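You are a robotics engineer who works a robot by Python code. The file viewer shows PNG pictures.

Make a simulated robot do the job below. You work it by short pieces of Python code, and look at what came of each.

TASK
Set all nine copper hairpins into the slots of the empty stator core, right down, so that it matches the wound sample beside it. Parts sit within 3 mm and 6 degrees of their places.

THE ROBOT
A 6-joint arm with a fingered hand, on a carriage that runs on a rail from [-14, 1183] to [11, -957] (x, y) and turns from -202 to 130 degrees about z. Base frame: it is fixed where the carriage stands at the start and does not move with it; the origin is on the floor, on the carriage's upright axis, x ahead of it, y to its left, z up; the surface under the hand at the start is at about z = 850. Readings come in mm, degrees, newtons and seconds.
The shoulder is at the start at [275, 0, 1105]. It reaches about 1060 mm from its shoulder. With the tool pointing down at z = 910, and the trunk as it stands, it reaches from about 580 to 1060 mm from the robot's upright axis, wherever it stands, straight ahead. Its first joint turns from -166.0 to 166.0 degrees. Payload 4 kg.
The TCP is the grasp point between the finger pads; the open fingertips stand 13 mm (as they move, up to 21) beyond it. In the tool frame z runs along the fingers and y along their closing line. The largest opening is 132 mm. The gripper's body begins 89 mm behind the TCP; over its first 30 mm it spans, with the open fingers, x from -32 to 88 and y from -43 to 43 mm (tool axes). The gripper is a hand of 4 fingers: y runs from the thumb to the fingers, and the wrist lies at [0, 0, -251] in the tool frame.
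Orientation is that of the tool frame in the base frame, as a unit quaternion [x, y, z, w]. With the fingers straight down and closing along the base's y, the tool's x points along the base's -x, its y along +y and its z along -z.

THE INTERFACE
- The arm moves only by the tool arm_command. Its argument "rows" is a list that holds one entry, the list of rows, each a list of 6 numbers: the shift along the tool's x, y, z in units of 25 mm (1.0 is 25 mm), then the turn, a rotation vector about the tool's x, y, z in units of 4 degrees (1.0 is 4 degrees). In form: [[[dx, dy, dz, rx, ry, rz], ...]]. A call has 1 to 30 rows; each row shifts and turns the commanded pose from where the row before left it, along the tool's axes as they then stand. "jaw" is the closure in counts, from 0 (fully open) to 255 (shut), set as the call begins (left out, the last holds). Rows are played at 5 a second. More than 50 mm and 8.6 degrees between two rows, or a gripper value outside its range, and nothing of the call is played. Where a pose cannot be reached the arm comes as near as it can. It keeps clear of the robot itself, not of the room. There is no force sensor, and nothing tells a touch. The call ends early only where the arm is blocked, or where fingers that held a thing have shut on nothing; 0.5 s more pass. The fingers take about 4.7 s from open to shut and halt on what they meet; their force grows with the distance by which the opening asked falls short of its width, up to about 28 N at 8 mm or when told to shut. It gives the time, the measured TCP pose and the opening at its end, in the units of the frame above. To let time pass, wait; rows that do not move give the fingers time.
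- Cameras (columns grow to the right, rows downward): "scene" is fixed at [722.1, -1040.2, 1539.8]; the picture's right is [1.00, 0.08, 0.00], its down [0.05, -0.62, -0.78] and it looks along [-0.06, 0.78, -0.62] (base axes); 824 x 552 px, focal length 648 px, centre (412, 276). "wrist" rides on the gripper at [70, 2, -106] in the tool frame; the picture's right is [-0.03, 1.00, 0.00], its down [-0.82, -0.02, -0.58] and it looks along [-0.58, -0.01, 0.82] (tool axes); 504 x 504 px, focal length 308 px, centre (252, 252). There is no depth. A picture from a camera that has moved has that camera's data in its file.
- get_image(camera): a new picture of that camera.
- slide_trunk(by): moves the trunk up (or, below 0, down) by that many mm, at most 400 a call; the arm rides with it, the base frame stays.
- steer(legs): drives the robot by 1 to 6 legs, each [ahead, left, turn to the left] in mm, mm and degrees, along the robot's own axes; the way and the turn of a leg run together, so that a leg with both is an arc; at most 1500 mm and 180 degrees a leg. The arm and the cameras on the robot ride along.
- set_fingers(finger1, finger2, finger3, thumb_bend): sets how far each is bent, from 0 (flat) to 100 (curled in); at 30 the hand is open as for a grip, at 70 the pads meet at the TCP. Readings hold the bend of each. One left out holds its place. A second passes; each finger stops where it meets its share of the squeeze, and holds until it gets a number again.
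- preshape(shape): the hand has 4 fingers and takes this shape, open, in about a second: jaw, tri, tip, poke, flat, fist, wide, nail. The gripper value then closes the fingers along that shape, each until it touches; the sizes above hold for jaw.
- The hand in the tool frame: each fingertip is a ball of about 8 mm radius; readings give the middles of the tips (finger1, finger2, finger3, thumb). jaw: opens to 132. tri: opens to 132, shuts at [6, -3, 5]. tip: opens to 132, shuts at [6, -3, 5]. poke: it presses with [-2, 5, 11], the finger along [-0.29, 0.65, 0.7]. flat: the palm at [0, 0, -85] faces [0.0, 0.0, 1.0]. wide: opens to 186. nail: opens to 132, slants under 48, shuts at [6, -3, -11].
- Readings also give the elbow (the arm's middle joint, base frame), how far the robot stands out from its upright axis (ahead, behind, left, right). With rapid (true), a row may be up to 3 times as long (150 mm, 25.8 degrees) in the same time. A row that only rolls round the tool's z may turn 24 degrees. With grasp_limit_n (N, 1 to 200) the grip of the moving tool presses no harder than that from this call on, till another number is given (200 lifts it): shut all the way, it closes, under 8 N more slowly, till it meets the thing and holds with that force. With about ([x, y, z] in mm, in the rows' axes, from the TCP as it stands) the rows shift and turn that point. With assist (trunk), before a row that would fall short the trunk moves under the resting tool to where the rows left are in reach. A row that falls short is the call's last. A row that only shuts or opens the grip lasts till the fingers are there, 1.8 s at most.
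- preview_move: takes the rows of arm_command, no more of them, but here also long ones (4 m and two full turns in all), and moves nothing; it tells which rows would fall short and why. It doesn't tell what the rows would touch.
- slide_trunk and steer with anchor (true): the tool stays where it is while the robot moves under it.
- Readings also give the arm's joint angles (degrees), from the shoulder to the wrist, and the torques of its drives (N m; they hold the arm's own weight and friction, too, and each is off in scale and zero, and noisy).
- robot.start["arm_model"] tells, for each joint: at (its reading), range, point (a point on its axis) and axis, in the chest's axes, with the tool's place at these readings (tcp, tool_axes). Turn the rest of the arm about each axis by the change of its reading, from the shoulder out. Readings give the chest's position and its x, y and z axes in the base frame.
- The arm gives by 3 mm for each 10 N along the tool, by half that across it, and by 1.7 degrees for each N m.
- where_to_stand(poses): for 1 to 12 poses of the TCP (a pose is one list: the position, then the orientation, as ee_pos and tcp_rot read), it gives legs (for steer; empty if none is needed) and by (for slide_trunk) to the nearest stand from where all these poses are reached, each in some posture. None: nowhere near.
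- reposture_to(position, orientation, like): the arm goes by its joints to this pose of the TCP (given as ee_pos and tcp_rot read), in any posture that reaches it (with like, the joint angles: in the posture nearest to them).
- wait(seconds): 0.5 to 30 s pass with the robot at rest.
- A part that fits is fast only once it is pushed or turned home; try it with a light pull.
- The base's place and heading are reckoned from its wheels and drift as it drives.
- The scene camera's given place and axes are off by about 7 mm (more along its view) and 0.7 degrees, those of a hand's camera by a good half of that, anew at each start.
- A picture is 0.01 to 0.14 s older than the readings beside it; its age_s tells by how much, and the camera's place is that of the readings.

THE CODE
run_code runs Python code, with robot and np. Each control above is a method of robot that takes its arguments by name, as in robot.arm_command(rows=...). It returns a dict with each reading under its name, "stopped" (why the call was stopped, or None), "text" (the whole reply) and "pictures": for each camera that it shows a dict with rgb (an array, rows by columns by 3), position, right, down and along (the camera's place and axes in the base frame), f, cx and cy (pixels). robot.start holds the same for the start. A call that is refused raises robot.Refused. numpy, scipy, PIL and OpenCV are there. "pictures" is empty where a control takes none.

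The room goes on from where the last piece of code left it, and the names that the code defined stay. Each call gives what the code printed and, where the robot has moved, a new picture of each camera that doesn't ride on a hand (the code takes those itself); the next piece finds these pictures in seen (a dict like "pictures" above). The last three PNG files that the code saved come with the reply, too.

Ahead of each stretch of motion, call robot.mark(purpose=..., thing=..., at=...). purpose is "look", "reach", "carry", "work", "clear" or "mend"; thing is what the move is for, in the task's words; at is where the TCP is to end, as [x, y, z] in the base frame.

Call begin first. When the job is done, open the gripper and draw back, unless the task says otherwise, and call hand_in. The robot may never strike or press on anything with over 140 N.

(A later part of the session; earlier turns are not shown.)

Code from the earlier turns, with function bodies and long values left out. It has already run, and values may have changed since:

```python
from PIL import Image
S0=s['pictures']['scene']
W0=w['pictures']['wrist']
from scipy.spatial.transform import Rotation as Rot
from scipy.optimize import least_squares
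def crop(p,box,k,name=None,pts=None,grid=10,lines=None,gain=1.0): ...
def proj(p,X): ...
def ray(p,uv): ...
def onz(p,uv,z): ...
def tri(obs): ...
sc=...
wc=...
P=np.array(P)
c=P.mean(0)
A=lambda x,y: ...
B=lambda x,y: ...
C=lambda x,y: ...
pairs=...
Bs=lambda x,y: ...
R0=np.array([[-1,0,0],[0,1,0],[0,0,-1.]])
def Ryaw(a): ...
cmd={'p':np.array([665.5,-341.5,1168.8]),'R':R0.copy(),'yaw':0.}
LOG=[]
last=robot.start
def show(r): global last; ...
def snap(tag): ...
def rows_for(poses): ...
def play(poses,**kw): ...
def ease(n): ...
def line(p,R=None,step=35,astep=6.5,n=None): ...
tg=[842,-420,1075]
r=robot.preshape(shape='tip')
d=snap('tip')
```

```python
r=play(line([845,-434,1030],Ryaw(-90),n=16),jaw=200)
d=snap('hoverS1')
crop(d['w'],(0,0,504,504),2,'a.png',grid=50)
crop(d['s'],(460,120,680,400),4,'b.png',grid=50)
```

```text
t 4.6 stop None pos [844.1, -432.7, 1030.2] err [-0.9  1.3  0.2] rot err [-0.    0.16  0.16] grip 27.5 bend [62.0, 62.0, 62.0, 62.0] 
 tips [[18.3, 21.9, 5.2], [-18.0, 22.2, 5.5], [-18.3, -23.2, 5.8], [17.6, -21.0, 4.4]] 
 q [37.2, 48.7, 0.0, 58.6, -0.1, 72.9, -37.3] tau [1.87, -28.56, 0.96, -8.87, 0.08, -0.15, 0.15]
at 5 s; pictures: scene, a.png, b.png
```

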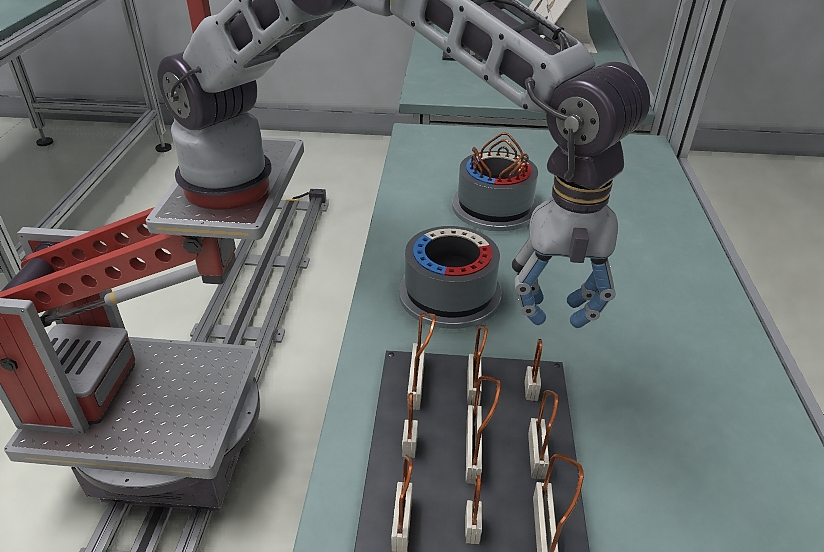

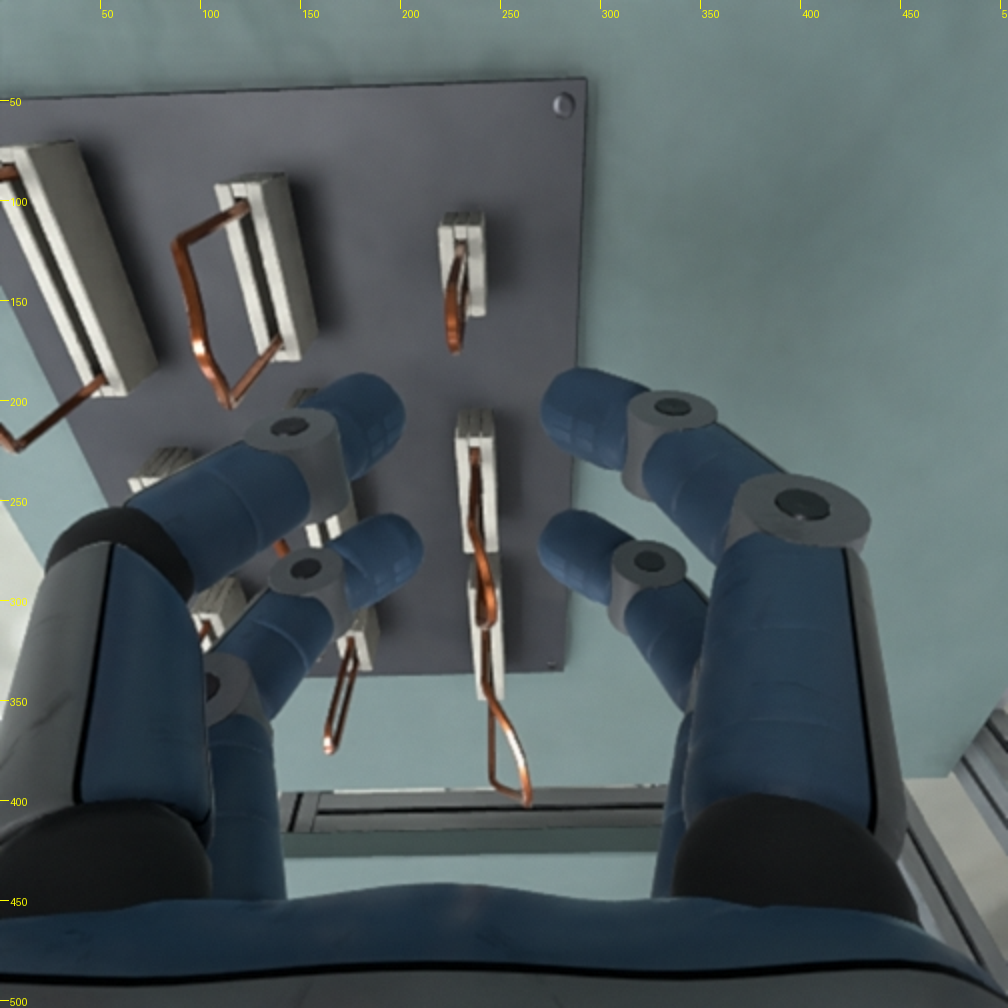

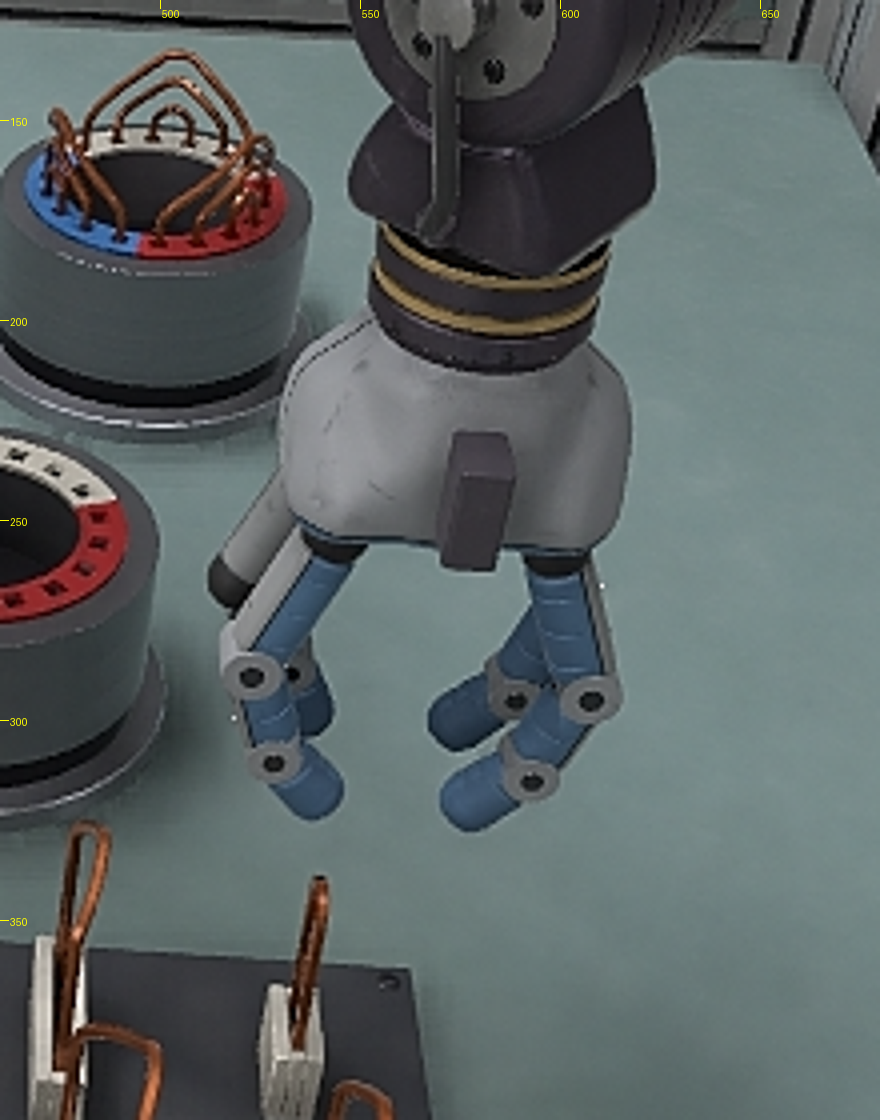

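```python
def camR(p): return np.stack([p['right'],p['down'],p['along']],1)
for d in LOG:
    R=Rot.from_quat(d['r']['tcp_rot']).as_matrix()
    print(d['tag'],d['w']['position'],R.T@(d['w']['position']-d['r']['ee_pos']),d['cR'].T@(d['w']['position']-d['cp']));print(np.array2string(d['cR'].T@camR(d['w']),precision=4))
print(last['text'])
W1=LOG[-1]['w']
w2=robot.get_image(camera='wrist')['pictures']['wrist'];print(w2['position'],np.std(w2['rgb'].astype(float)-W1['rgb']))
crop(W1,(0,30,170,240),6,'a.png')
crop(W1,(190,25,320,235),6,'b.png')
crop(W1,(140,200,310,410),6,'c.png')
```

```text
start [ 595.8 -339.6 1276.2] [  69.6     2.28 -108.2 ] [  69.7    1.9 -107.4]
[[-0.0271 -0.8163 -0.577 ]
 [ 0.9997 -0.0227 -0.0148]
 [-0.001  -0.5772  0.8166]]
tip [ 595.7 -339.6 1276.2] [  69.7     2.28 -108.2 ] [  69.8    1.9 -107.4]
[[-0.0271 -0.8163 -0.577 ]
 [ 0.9997 -0.0227 -0.0148]
 [-0.001  -0.5772  0.8166]]
hoverS1 [ 846.3 -362.  1136.4] [  70.69    2.1  -106.21] [  72.     1.3 -106.4]
[[-0.0224 -0.816  -0.5777]
 [ 0.9997 -0.0167 -0.0151]
 [ 0.0027 -0.5779  0.8161]]
time: 4.6
ee_pos: [844.1, -432.7, 1030.2]
tcp_rot: [0.706, 0.708, -0.001, -0.001]
grip_width: 27.5
shape: tip
bend: [62.0, 62.0, 62.0, 62.0]
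fingertips: [[18.3, 21.9, 5.2], [-18.0, 22.2, 5.5], [-18.3, -23.2, 5.8], [17.6, -21.0, 4.4]]
joint angles: [37.2, 48.7, 0.0, 58.6, -0.1, 72.9, -37.3]
joint torques: [1.87, -28.56, 0.96, -8.87, 0.08, -0.15, 0.15]
elbow: [548.4, -206.0, 1356.7]
joints allow a turn about the tool's z of: [210.0, -130.0]
trunk travel left (down, up): [-421.0, 207.0]
robot x, y, heading: [4.1, 3.1, 0.2]
stands out: [905.0, 300.0, 1415.0, 1188.0]
chest position: [274.5, 0.5, 1105.9]
chest axes: [[1.0, 0.0, 0.0], [0.0, 1.0, 0.0], [0.0, 0.0, 1.0]]
[ 846.3 -362.  1136.4] 3.756877644755782
at 5 s; pictures: a.png, b.png, c.png
```

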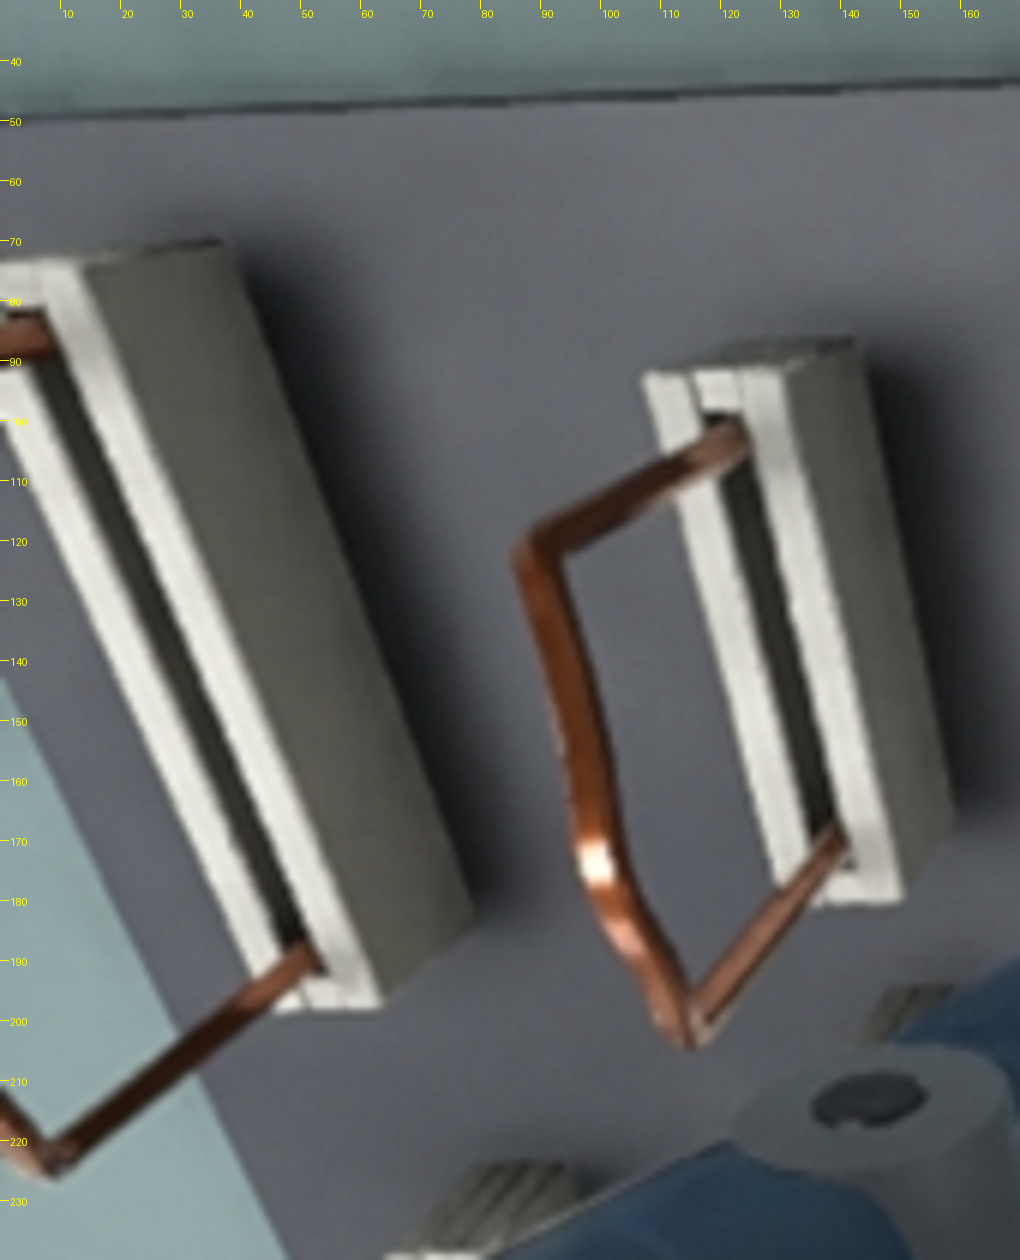

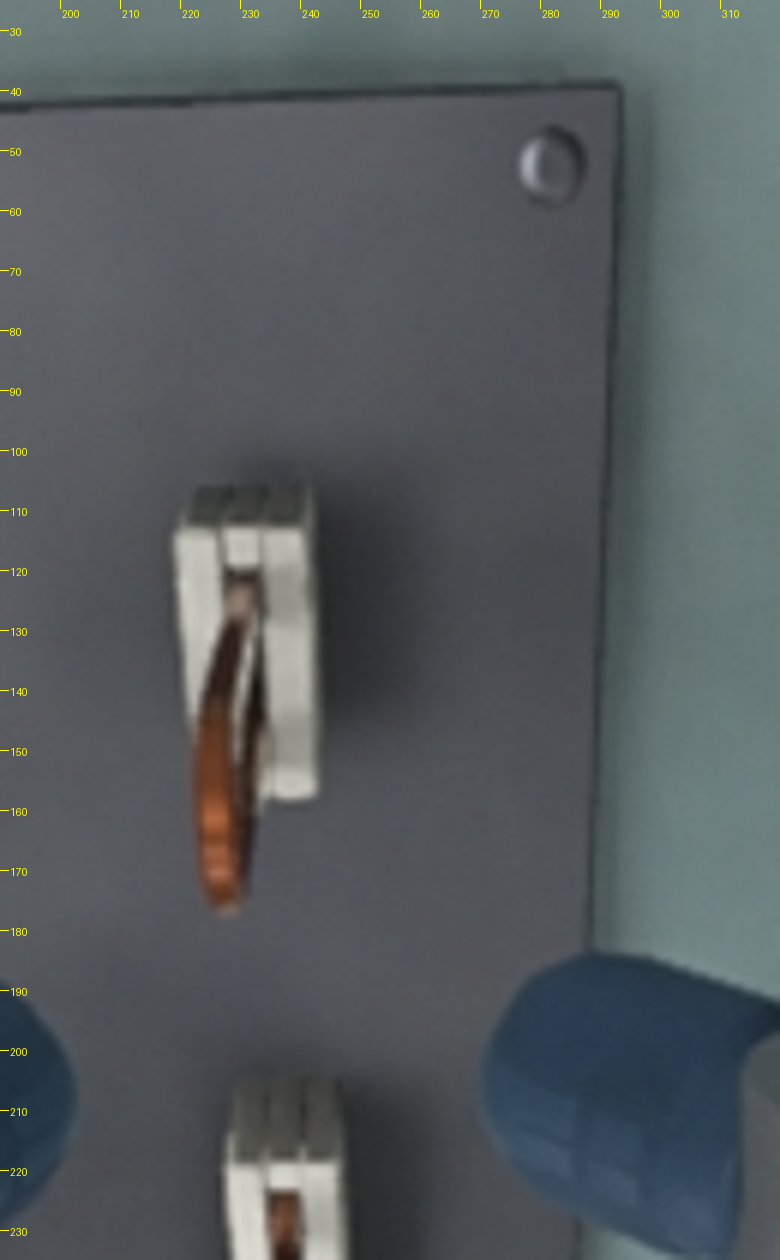

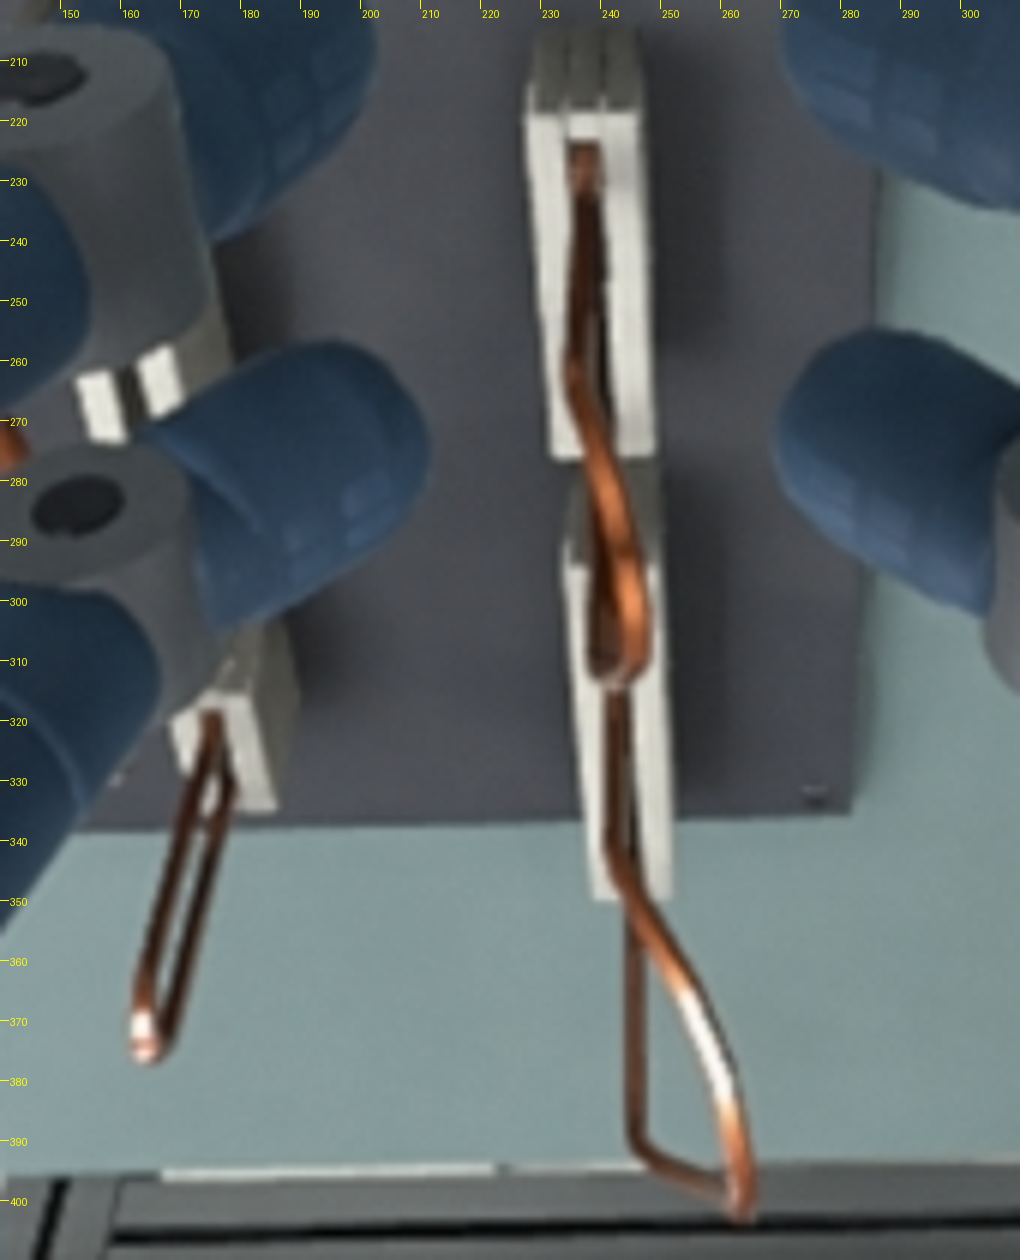

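```python
def avgimg(cam,n=4):
    ps=[robot.get_image(camera=cam)['pictures'][cam] for i in range(n)]
    p=dict(ps[-1]);p['rgb']=np.round(np.mean([q['rgb'].astype(float) for q in ps],0)).astype(np.uint8);return p
def snap(tag):
    robot.get_image(camera='wrist')
    s=avgimg('scene');w=avgimg('wrist')
    d={'tag':tag,'w':w,'s':s,'r':{k:v for k,v in last.items() if k!='pictures'},'cp':cmd['p'].copy(),'cR':cmd['R'].copy()}
    LOG.append(d);return d
LOG.pop();d=snap('hoverS1')
MT=np.array([70.2,2.1,-106.4]);MR=Rot.from_matrix([d['cR'].T@camR(d['w']) for d in LOG[1:]]).mean().as_matrix()
def toolprior(d):
    R1=Rot.from_quat(d['r']['tcp_rot']);R2=Rot.from_matrix(camR(d['w'])@MR.T)
    R=Rot.concatenate([R1,R2]).mean().as_matrix()
    p=0.5*(np.array(d['r']['ee_pos'])+d['w']['position']-R@MT)
    return p,R
def mkcam(pos,R,p): return {'position':pos,'right':R[:,0],'down':R[:,1],'along':R[:,2],'f':p['f'],'cx':p['cx'],'cy':p['cy'],'rgb':p['rgb']}
rv=lambda v:Rot.from_rotvec(v,degrees=True).as_matrix()
Rz=lambda a:rv([0,0,a])
G={'sc':np.zeros(6),'wm':np.zeros(6),'rack':np.array([762,-535.5,890,0,80,107.5,8.5,8,34.]),'plate':np.array([-130,130,-169,169.]),'core':np.array([721.8,-216.4,935,52,0.])}
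SIG={'sc':np.array([6,8,8,.6,.6,.6]),'wm':np.array([4,4,4,.4,.4,.4]),'rack':np.full(9,50.),'plate':np.full(4,50.),'core':np.full(5,50.)}
G0={k:v.copy() for k,v in G.items()}
def scam(G,d): return mkcam(S0['position']+G['sc'][:3],rv(G['sc'][3:])@camR(S0),d['s'])
def tpose(G,i):
    d=LOG[i]
    if 'tp' not in d:d['tp']=toolprior(d)
    p,R=d['tp'];v=G.get('v%d'%(i%len(LOG)),np.zeros(6));return p+v[:3],rv(v[3:])@R
def wcam(G,i):
    p,R=tpose(G,i);return mkcam(p+R@(MT+G['wm'][:3]),R@rv(G['wm'][3:])@MR,LOG[i]['w'])
def getcam(G,c): return scam(G,LOG[0]) if c=='s' else wcam(G,c)
PINS={'L1':(-1,1),'M1':(0,1),'S1':(1,1),'S2':(-1,0),'L2':(0,0),'M2':(1,0),'M3':(-1,-1),'S3':(0,-1),'L3':(1,-1)}
HA={'S':10,'M':30,'L':50}
def rackpt(G,n,sx=0,sy=0,low=0):
    r=G['rack'];i,j=PINS[n];h=G['core'][3]*np.sin(np.radians(HA[n[0]]))+r[7]
    return r[:3]+Rz(r[3])@np.array([i*r[4]+sx*r[6],j*r[5]+sy*h,-low*r[8]])
def platept(G,sx,sy):
    r=G['rack'];pl=G['plate'];return r[:3]+Rz(r[3])@np.array([pl[int(sx>0)],pl[2+int(sy>0)],-r[8]])
def slotpt(G,k):
    c=G['core'];a=np.radians(-90+20*k+c[4]);return c[:3]+c[3]*np.array([np.cos(a),np.sin(a),0])
def mpt(G,k): return {'h':rackpt,'p':platept,'s':slotpt}[k[0]](G,*k[1:])
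OBS=[]
for k in range(18): OBS+= [('s',('s',k),sc[k],.4),(0,('s',k),wc[k],.4)]
for k,(a,b) in pairs.items():
    t=k.split()
    if t[-1] in('left','right'):
        key=('h',t[0],1 if t[-1]=='right' else -1,1 if 'far' in t else -1);OBS+=[('s',key,a,.5),(0,key,b,.5)]
OBS+=[('s',('p',1,1),C(888,286),.5),(0,('p',1,1),np.array([240.5,251]),.5),('s',('p',-1,1),np.array([360+119/4.5,300+227/4.5]),.5),(0,('p',-1,1),np.array([228.7,73]),.5)]
a1=lambda x,y:np.array([x/6,y/6+30]);b1=lambda x,y:np.array([x/6+190,y/6+25]);c1=lambda x,y:np.array([x/6+140,y/6+200])
for key,uv in [(('h','L1',1,1),a1(78,259)),(('h','L1',1,-1),a1(385,1008)),(('h','L1',-1,-1),a1(275,1012)),(('h','L1',1,1,1),a1(222,240)),(('h','L1',1,-1,1),a1(476,920)),
 (('h','M1',-1,1),a1(642,373)),(('h','M1',1,1),a1(782,369)),(('h','M1',1,-1),a1(905,902)),(('h','M1',1,1,1),a1(855,338)),
 (('h','S1',-1,1),b1(173,530)),(('h','S1',1,1),b1(305,527)),(('h','S1',1,-1),b1(317,798)),(('h','S1',1,1,1),b1(312,484)),(('p',1,1),b1(622,86)),
 (('h','M2',-1,1),c1(526,115)),(('h','M2',1,1),c1(638,112)),(('h','M2',1,-1),c1(654,455)),(('h','M2',-1,-1),c1(552,459)),
 (('h','L3',-1,1),c1(563,567)),(('h','L3',-1,-1),c1(594,899)),(('h','L3',1,-1),c1(672,897)),(('h','S3',1,-1),c1(277,810)),(('h','S3',1,1),c1(249,693)),(('p',1,-1),c1(851,814))]:
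    OBS.append((2,key,uv,.5))
OBS+=[('s',('h','M2',-1,1),C(731,565),.5),('s',('h','L3',-1,1),C(758,885),.5),('s',('h','L3',1,1),C(833,891),.5),('s',('h','M3',-1,-1),C(31,1158),.5),('s',('h','S3',1,-1,1),C(473,1196),.5),('s',('h','S2',1,-1,1),C(150,765),.5),('s',('h','L1',1,-1,1),C(175,525),.5),('s',('h','S1',1,-1,1),C(766,480),.5)]
EXTRA=[]
def fingres(G):
    c=mkcam(MT+G['wm'][:3],rv(G['wm'][3:])@MR,W0)
    return np.r_[(proj(c,[18,0,5])-[236.4,206])/[.7,5],(proj(c,[-18,0,5])-[240.4,273])/[.7,5]]
def ptres(G):
    cams={c:getcam(G,c) for c in set(o[0] for o in OBS)}
    return np.concatenate([(proj(cams[c],mpt(G,k))-uv)/s for c,k,uv,s in OBS])
def addview(i):
    k='v%d'%i
    if k not in G:G[k]=np.zeros(6);G0[k]=np.zeros(6);SIG[k]=np.array([.45,.45,.45,.12,.12,.12])
def solve(keys,fns,verbose=True):
    sz=np.cumsum([0]+[len(G[k]) for k in keys])
    def un(x):
        H=dict(G)
        for k,a,b in zip(keys,sz[:-1],sz[1:]):H[k]=x[a:b]
        return H
    def f(x):
        H=un(x);return np.concatenate([fn(H) for fn in fns]+[(H[k]-G0[k])/SIG[k] for k in keys])
    o=least_squares(f,np.concatenate([G[k] for k in keys]),loss='soft_l1',f_scale=2,x_scale='jac',max_nfev=30)
    G.update(un(o.x));sd=np.sqrt(np.diag(np.linalg.inv(o.jac.T@o.jac)))
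    if verbose:
        print('rms',np.sqrt(np.mean(o.fun**2)))
        for k,a,b in zip(keys,sz[:-1],sz[1:]):print(k,G[k],'+-',sd[a:b])
addview(0);addview(2)
solve(list(G),[ptres]);print(fingres(G))
solve(list(G),[ptres,fingres]);print(fingres(G))
e=ptres(G).reshape(-1,2)
for o,v in zip(OBS,e):
    if np.abs(v).max()>1.5:print(o[:2],v)
```

```text
rms 0.6096166216857642
sc [-6.75 -5.23 -5.39  0.66 -0.6   0.64] +- [3.55 3.4  4.65 0.16 0.14 0.32]
wm [ 7.42  4.55 -1.33 -0.56  0.14  0.04] +- [1.35 1.43 3.72 0.15 0.13 0.32]
rack [ 755.4  -528.83  886.17    0.4    80.03  108.37    8.54    8.09   30.93] +- [0.78 0.8  4.33 0.32 0.5  0.64 0.09 0.13 0.46]
plate [-129.81  129.66 -168.43  169.87] +- [0.87 0.88 1.66 1.03]
core [ 712.75 -209.28  936.17   52.1     0.35] +- [1.63 1.61 4.26 0.3  0.34]
v0 [-0.04 -0.02 -0.13  0.07 -0.04 -0.03] +- [0.45 0.45 0.44 0.12 0.11 0.09]
v2 [0.07 0.03 0.15 0.05 0.03 0.02] +- [0.45 0.45 0.45 0.11 0.11 0.09]
[0.95 1.44 0.97 1.45]
rms 0.6106574663309778
sc [-7.5  -5.42 -2.23  0.67 -0.6   0.54] +- [3.31 2.82 3.95 0.15 0.14 0.28]
wm [ 7.01  5.07 -4.63 -0.54  0.14  0.14] +- [1.18 0.47 2.64 0.14 0.13 0.27]
rack [ 755.52 -528.99  889.45    0.29   80.04  108.38    8.54    8.09   30.92] +- [0.65 0.77 2.76 0.28 0.34 0.46 0.09 0.12 0.43]
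plate [-129.83  129.66 -168.38  169.9 ] +- [0.69 0.68 1.51 0.76]
core [ 713.42 -209.27  939.4    52.1     0.25] +- [1.35 1.08 2.76 0.23 0.3 ]
v0 [-0.03 -0.1  -0.13  0.06 -0.04 -0.03] +- [0.44 0.44 0.42 0.11 0.11 0.09]
v2 [0.06 0.12 0.14 0.05 0.02 0.01] +- [0.44 0.44 0.42 0.11 0.11 0.09]
[-0.04  0.53  0.21  0.44]
(0, ('h', 'L1', -1, 1)) [-2.43  0.4 ]
(0, ('h', 'L1', 1, -1)) [ 1.18 -1.5 ]
(0, ('h', 'M1', -1, 1)) [-1.91  0.81]
('s', ('h', 'M1', -1, -1)) [ 2.29 -0.04]
(0, ('h', 'S1', -1, 1)) [-2.1   0.49]
(0, ('p', 1, 1)) [0.26 1.94]
(2, ('h', 'L1', 1, -1, 1)) [1.31 1.89]
at 5 s; pictures: none, as the robot has not moved
```

```python
def circ(c,X,r):
    d=X-c['position'];d/=np.linalg.norm(d);u=np.cross(d,[.3,.5,.8]);u/=np.linalg.norm(u);v=np.cross(d,u)
    t=np.linspace(0,2*np.pi,40)[:,None];return proj(c,X+r*(np.cos(t)*u+np.sin(t)*v))
def tipsw(i,h):
    p,R=tpose(G,i);return [p+R@np.array([x,y,5]) for x,y in[(18,h),(-18,h),(-18,-h),(18,-h)]]
cw=wcam(G,2);cs=scam(G,LOG[2])
crop(cw,(140,170,330,320),6,'a.png',lines=[circ(cw,X,8) for X in tipsw(2,22.2)],gain=1.5)
i1=crop(cs,(505,270,620,340),9,lines=[circ(cs,X,8) for X in tipsw(2,22.2)],gain=1.3)
cs=scam(G,LOG[0]);cw=wcam(G,0)
i2=crop(cs,(360,120,475,210),9,lines=[circ(cs,X,8) for X in tipsw(0,74)],gain=1.3)
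def stack(ims,name,h=False):
    if h:
        o=Image.new('RGB',(sum(i.width for i in ims),max(i.height for i in ims)));x=0
        for i in ims:o.paste(i,(x,0));x+=i.width
    else:
        o=Image.new('RGB',(max(i.width for i in ims),sum(i.height for i in ims)));y=0
        for i in ims:o.paste(i,(0,y));y+=i.height
    if name:o.save(name)
    return o
stack([i1,i2],'b.png')
L=[circ(cw,X,8) for X in tipsw(0,74)]
stack([crop(cw,(10,170,120,320),5,lines=L,gain=1.5),crop(cw,(360,170,470,320),5,lines=L,gain=1.5)],'c.png',True)
```

```text
at 5 s; pictures: a.png, b.png, c.png
```

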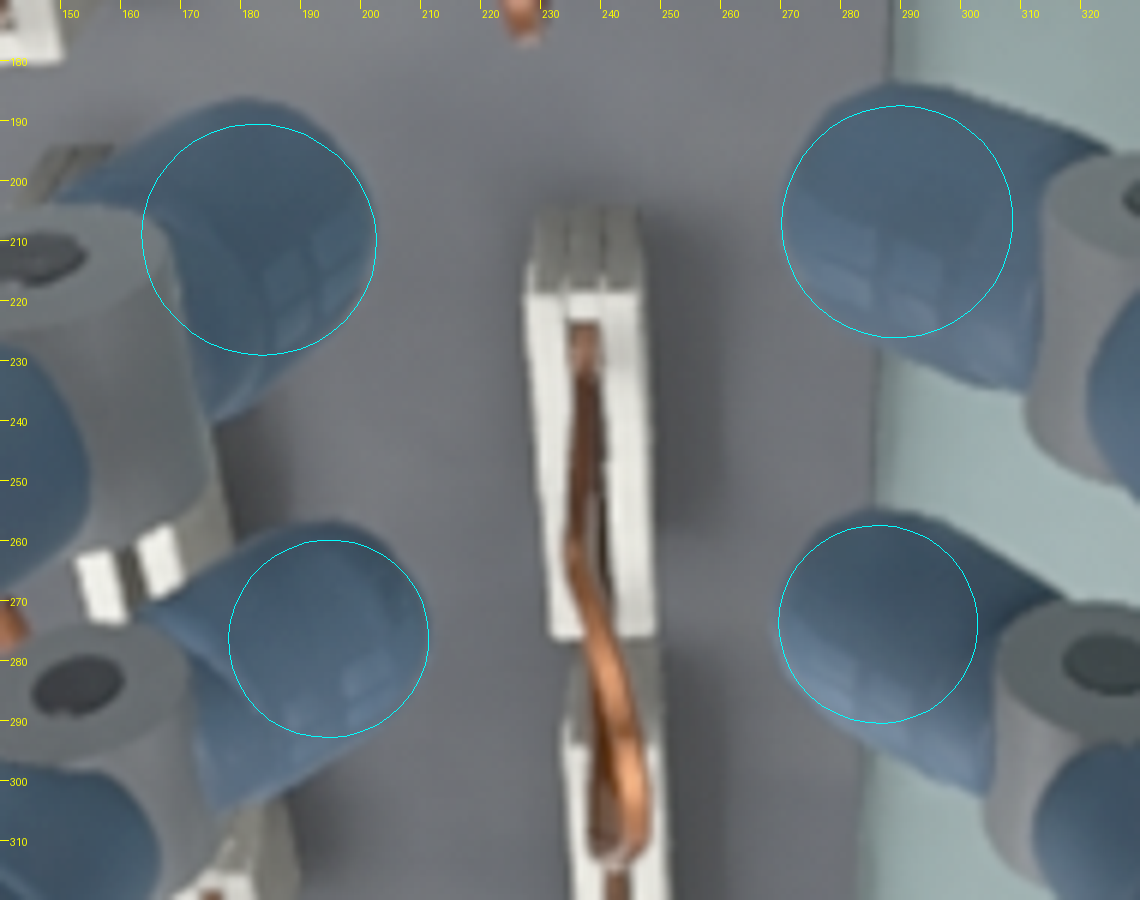

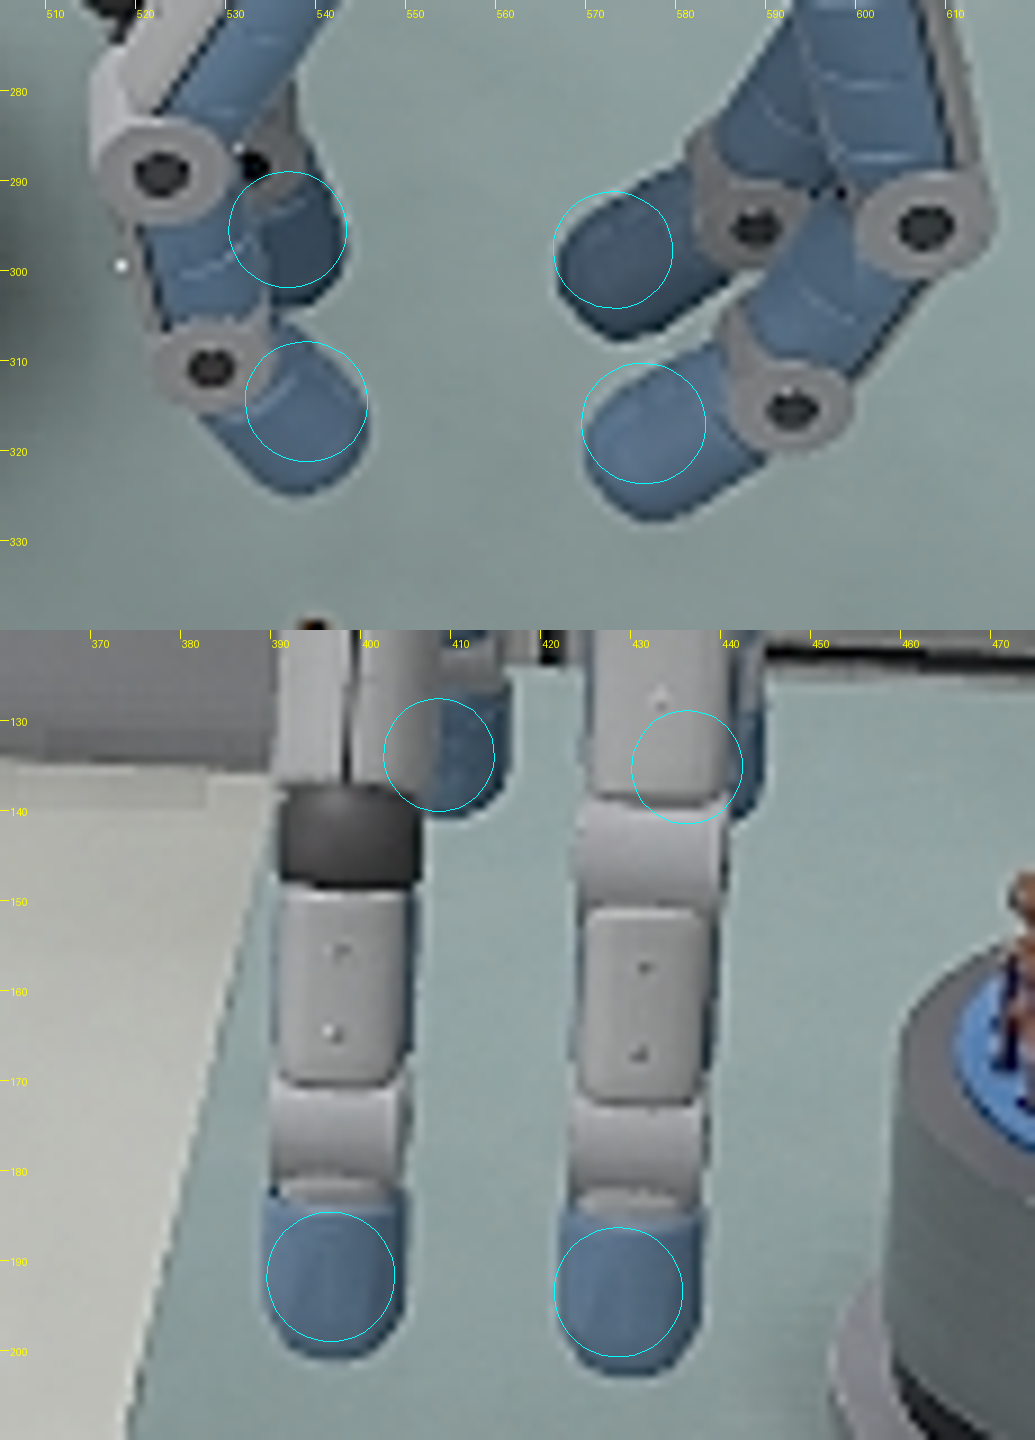

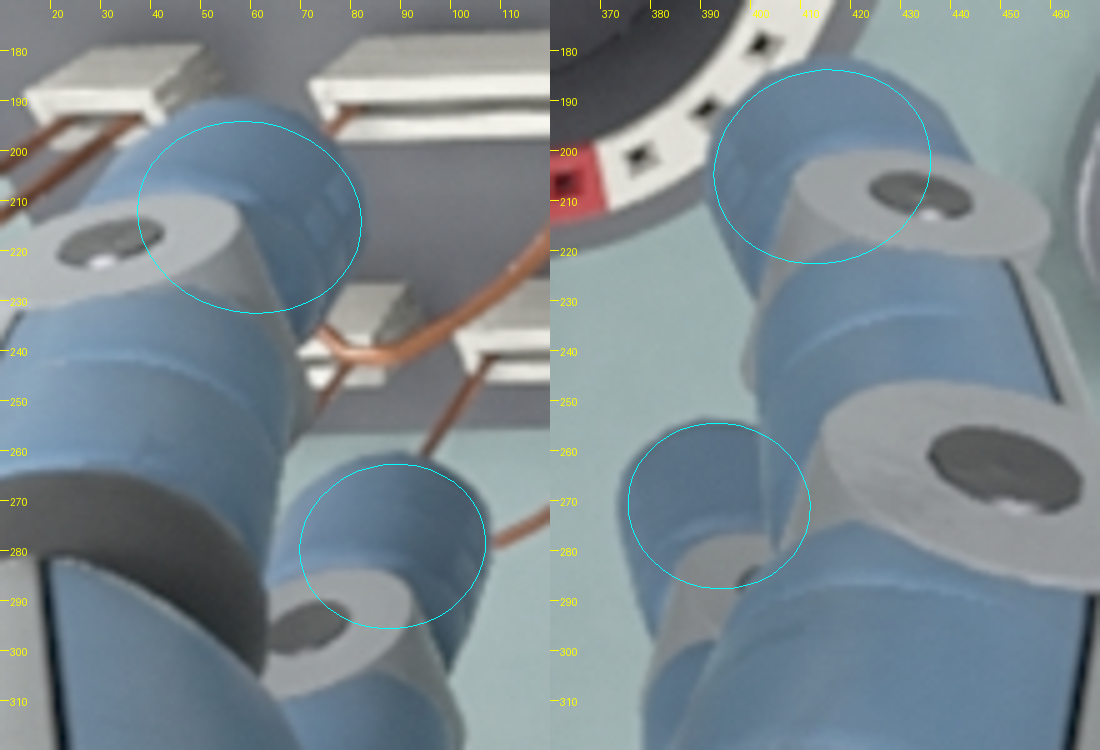

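```python
from scipy.ndimage import gaussian_filter1d,map_coordinates,gaussian_filter
FS=[(2,[18,22.2,5],(573.3,300.3)),(2,[-18,22.2,5],(576.9,319.7)),(2,[-18,-22.2,5],(538.8,317.0)),(0,[18,-74,5],(397.2,192.8)),(0,[-18,-74,5],(429.8,194.8)),(0,[18,74,5],(409.8,134))]
def fsres(G):
    c=scam(G,LOG[0]);o=[]
    for i,X,uv in FS:
        p,R=tpose(G,i);o.append((proj(c,p+R@np.array(X))-uv)/[.7,1.2])
    return np.concatenate(o)
FW=[([18,-22.2,5],(182.6,208)),([18,22.2,5],(290.0,205.2)),([-18,-22.2,5],(194.5,275)),([-18,22.2,5],(286.3,272.7)),([18,-74,5],(59.5,211.5)),([18,74,5],(413.6,202.5)),([-18,-74,5],(89,278.5)),([-18,74,5],(392.6,271.2))]
def fwres(G):
    c=mkcam(MT+G['wm'][:3],rv(G['wm'][3:])@MR,W0)
    return np.concatenate([(proj(c,X)-uv)/[1.2,2.5] for X,uv in FW])
solve(list(G),[ptres,fsres,fwres]);print(fsres(G),fwres(G))
def pinshape(sz,sh,R=52.):
    # frame: origin mid between leg tips, x outward (bow), y along chord, z up. sh=(zs,za,w,sig)
    zs,za,w,sig=sh;h=np.radians(HA[sz])*R
    cp=np.array([[-h,0],[-h,zs],[-w,za],[w,za],[h,zs],[h,0]]);l=np.r_[0,np.cumsum(np.linalg.norm(np.diff(cp,axis=0),axis=1))]
    t=np.linspace(0,l[-1],1201);u=np.interp(t,l,cp[:,0]);z=np.interp(t,l,cp[:,1]);k=abs(sig)/(t[1]-t[0])
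    u2=gaussian_filter1d(u,k,mode='nearest',truncate=6);z2=gaussian_filter1d(z,k,mode='nearest',truncate=6);z2=np.where(z<30,z,z2)
    a=u2/R;X=np.stack([R*np.cos(a)-R*np.cos(h/R),R*np.sin(a),z2],1)
    return X[::10]
for s_,v in (('S',[88,95,3,2.]),('M',[90,110,3,2.]),('L',[90,124,3,2.])):
    k='sh'+s_;G[k]=np.array(v,float);G0[k]=G[k].copy();SIG[k]=np.array([10,10,2,.7])
for n in PINS:
    G[n]=np.zeros(6);G0[n]=np.zeros(6);SIG[n]=np.array([.5,.7,.05,.3,1.5,1.0])
def pinpose(G,n): return rackpt(G,n,0,0,1)+G[n][:3],Rz(G['rack'][3])@rv(G[n][3:])
def pinw(G,n):
    p,R=pinpose(G,n);return p+pinshape(n[0],G['sh'+n[0]])@R.T
def copper(rgb):
    f=rgb.astype(float);return (f[...,0]-f[...,2])/(f.sum(-1)+60)
def wiremeas(c,X,cop,rw=2.0,search=2.5,others=None,mask=None,thr=.09):
    uv=proj(c,X);z=(X-c['position'])@c['along'];t=np.gradient(uv,axis=0);tl=np.linalg.norm(t,axis=1);nn=np.stack([-t[:,1],t[:,0]],1)/tl[:,None]
    H,W=cop.shape;out=[];al=np.cumsum(tl)
    for i in range(1,len(X)-1):
        r=rw*c['f']/z[i];hw=r+search
        if not(hw+1<uv[i,0]<W-hw-1 and hw+1<uv[i,1]<H-hw-1):continue
        dd=np.linalg.norm(uv-uv[i],axis=1)
        if np.any((dd<hw+r+.5)&(np.abs(al-al[i])>1.35*dd+1)):continue
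        if others is not None and len(others) and np.min(np.linalg.norm(others-uv[i],axis=1))<hw+r+1:continue
        s=np.linspace(-hw,hw,31);q=uv[i]+s[:,None]*nn[i]-.5
        if mask is not None and map_coordinates(mask.astype(float),[q[:,1],q[:,0]],order=1).max()>.3:continue
        v=map_coordinates(cop,[q[:,1],q[:,0]],order=1);j=np.argmax(v);m=v[j]
        if j<3 or j>27:continue
        bl,br=v[:j].min(),v[j:].min()
        if m<thr or m-max(bl,br)<.07:continue
        tl_,tr_=(m+bl)/2,(m+br)/2
        a=np.where(v[:j]<tl_)[0][-1];b=j+np.where(v[j:]<tr_)[0][0]
        sl=s[a]+(tl_-v[a])/(v[a+1]-v[a])*(s[1]-s[0]);sr=s[b]-(tr_-v[b])/(v[b-1]-v[b])*(s[1]-s[0])
        if not .55<(sr-sl)/(2*r+.5)<1.5:continue
        out.append((i,*(uv[i]+nn[i]*(sl+sr)/2),*nn[i],min(1,tl[i]/4)**.5,(sr-sl)*z[i]/c['f']))
    return np.array(out).reshape(-1,7)
def wres(c,X,m,s=.6): return ((proj(c,X[m[:,0].astype(int)])-m[:,1:3])*m[:,3:5]).sum(1)*m[:,5]/s
WM=[]
def rackcam(G,c): return scam(G,LOG[2]) if c=='s' else wcam(G,c)
def measrack(views,search):
    WM.clear()
    for cn in views:
        c=rackcam(G,cn);cop=copper(c['rgb']);U={n:proj(c,pinw(G,n)) for n in PINS}
        for n in PINS:
            X=pinw(G,n);m=wiremeas(c,X,cop,search=search,others=np.concatenate([U[k][12:-12] for k in PINS if k!=n]))
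            m=m[X[m[:,0].astype(int),2]>G['rack'][2]+4]
            if len(m):WM.append((cn,n,m))
def wmres(G):
    cams={c:rackcam(G,c) for c in set(o[0] for o in WM)};X={n:pinw(G,n) for n in PINS}
    return np.concatenate([wres(cams[c],X[n],m) for c,n,m in WM])
for it,sr in enumerate((5,3,2.5)):
    measrack(['s',0,2],sr);solve(['shS','shM','shL']+list(PINS) if it==0 else list(G),[ptres,fsres,fwres,wmres],it==2)
print([(c,n,len(m),round(np.median(m[:,6]),1)) for c,n,m in WM])
for cn,box,k,f in (('s',(385,305,595,552),5,'a.png'),(0,(0,95,240,290),5,'b.png'),(2,(0,60,300,410),3,'c.png')):
    c=rackcam(G,cn);crop(c,box,k,f,lines=[proj(c,pinw(G,n)) for n in PINS],grid=50)
```

```text
rms 0.6198677975611443
sc [-7.97 -2.45 -1.45  0.59 -0.74  0.64] +- [2.49 2.13 2.32 0.13 0.11 0.19]
wm [ 6.83  5.18 -5.11 -0.46  0.15  0.03] +- [0.49 0.47 0.48 0.13 0.12 0.18]
rack [ 755.67 -528.45  891.34    0.41   79.77  107.92    8.52    8.05   30.8 ] +- [0.57 0.65 1.07 0.19 0.26 0.33 0.08 0.11 0.42]
plate [-129.37  129.12 -167.36  169.15] +- [0.61 0.54 1.36 0.57]
core [ 713.02 -209.89  940.85   51.9     0.38] +- [0.81 0.78 1.1  0.19 0.21]
v0 [ 0.18 -0.2  -0.26  0.07 -0.04 -0.02] +- [0.44 0.43 0.42 0.11 0.1  0.09]
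v2 [-0.14  0.21  0.26  0.06  0.06  0.  ] +- [0.43 0.43 0.42 0.11 0.11 0.09]
[ 0.09 -1.02 -0.27 -1.03  0.52 -0.92  0.11  0.04 -0.71 -0.09 -0.54  0.36] [ 0.71  0.43 -0.68  0.45  0.23  0.16 -0.32  0.19  1.16  0.31 -0.21  0.24  0.02 -0.22  0.22 -0.24]
rms 0.34182554315096025
sc [-7.58 -2.42  0.51  0.48 -0.76  0.7 ] +- [2.28 1.58 1.7  0.11 0.09 0.17]
wm [ 6.62  5.28 -5.02 -0.41  0.18 -0.01] +- [0.45 0.43 0.45 0.12 0.11 0.17]
rack [ 755.81 -528.74  891.18    0.47   79.83  107.93    8.52    8.04   30.87] +- [0.54 0.55 0.86 0.17 0.19 0.24 0.08 0.1  0.41]
plate [-129.49  129.18 -167.37  169.17] +- [0.55 0.46 1.28 0.45]
core [ 712.77 -209.94  940.47   51.9     0.45] +- [0.77 0.71 0.97 0.16 0.2 ]
v0 [ 0.06 -0.06 -0.27  0.05 -0.03 -0.  ] +- [0.4  0.41 0.41 0.1  0.1  0.09]
v2 [-0.02  0.07  0.27  0.05  0.04 -0.  ] +- [0.4  0.41 0.41 0.1  0.1  0.09]
shS [86.84 94.02  3.05  2.04] +- [2.06 1.36 1.72 0.69]
shM [ 91.   109.51   3.18   2.61] +- [0.66 0.92 1.17 0.63]
shL [ 92.79 124.74   3.3    2.94] +- [0.65 1.16 1.45 0.75]
L1 [-0.15  0.07  0.   -0.05  1.01 -0.05] +- [0.33 0.31 0.05 0.21 0.22 0.25]
M1 [-0.18  0.12  0.    0.07  0.74 -0.24] +- [0.37 0.28 0.05 0.21 0.24 0.28]
S1 [-0.01 -0.14  0.    0.06 -0.09 -0.26] +- [0.46 0.38 0.05 0.27 0.44 0.94]
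S2 [ 0.03  0.05 -0.   -0.01  0.02 -0.13] +- [0.43 0.64 0.05 0.3  0.43 0.81]
L2 [-0.12  0.07 -0.    0.05  0.89  0.02] +- [0.35 0.41 0.05 0.23 0.22 0.3 ]
M2 [ 0.14 -0.19 -0.    0.08  0.57 -0.14] +- [0.32 0.38 0.05 0.26 0.26 0.3 ]
M3 [-0.01 -0.11  0.    0.    0.59  0.21] +- [0.44 0.55 0.05 0.29 0.56 0.47]
S3 [ 0.04 -0.01 -0.    0.01 -0.04 -0.1 ] +- [0.44 0.55 0.05 0.28 0.41 0.82]
L3 [-0.06  0.07 -0.    0.01  0.99  0.01] +- [0.32 0.4  0.05 0.24 0.21 0.2 ]
[('s', 'L1', 69, np.float64(4.6)), ('s', 'M1', 41, np.float64(4.6)), ('s', 'S1', 6, np.float64(5.2)), ('s', 'L2', 71, np.float64(4.8)), ('s', 'M2', 87, np.float64(4.3)), ('s', 'M3', 17, np.float64(4.2)), ('s', 'S3', 3, np.float64(5.4)), ('s', 'L3', 86, np.float64(4.2)), (0, 'L1', 91, np.float64(4.2)), (0, 'M1', 87, np.float64(4.6)), (0, 'S1', 74, np.float64(4.0)), (0, 'S2', 54, np.float64(3.7)), (0, 'L2', 48, np.float64(4.1)), (0, 'M2', 61, np.float64(3.9)), (0, 'M3', 13, np.float64(3.5)), (0, 'S3', 55, np.float64(3.8)), (0, 'L3', 4, np.float64(3.8)), (2, 'L1', 22, np.float64(3.1)), (2, 'M1', 72, np.float64(3.8)), (2, 'S1', 7, np.float64(3.7)), (2, 'L2', 2, np.float64(4.3)), (2, 'M2', 14, np.float64(3.2)), (2, 'M3', 3, np.float64(3.5)), (2, 'S3', 3, np.float64(4.0)), (2, 'L3', 34, np.float64(3.4))]
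at 5 s; pictures: a.png, b.png, c.png
```

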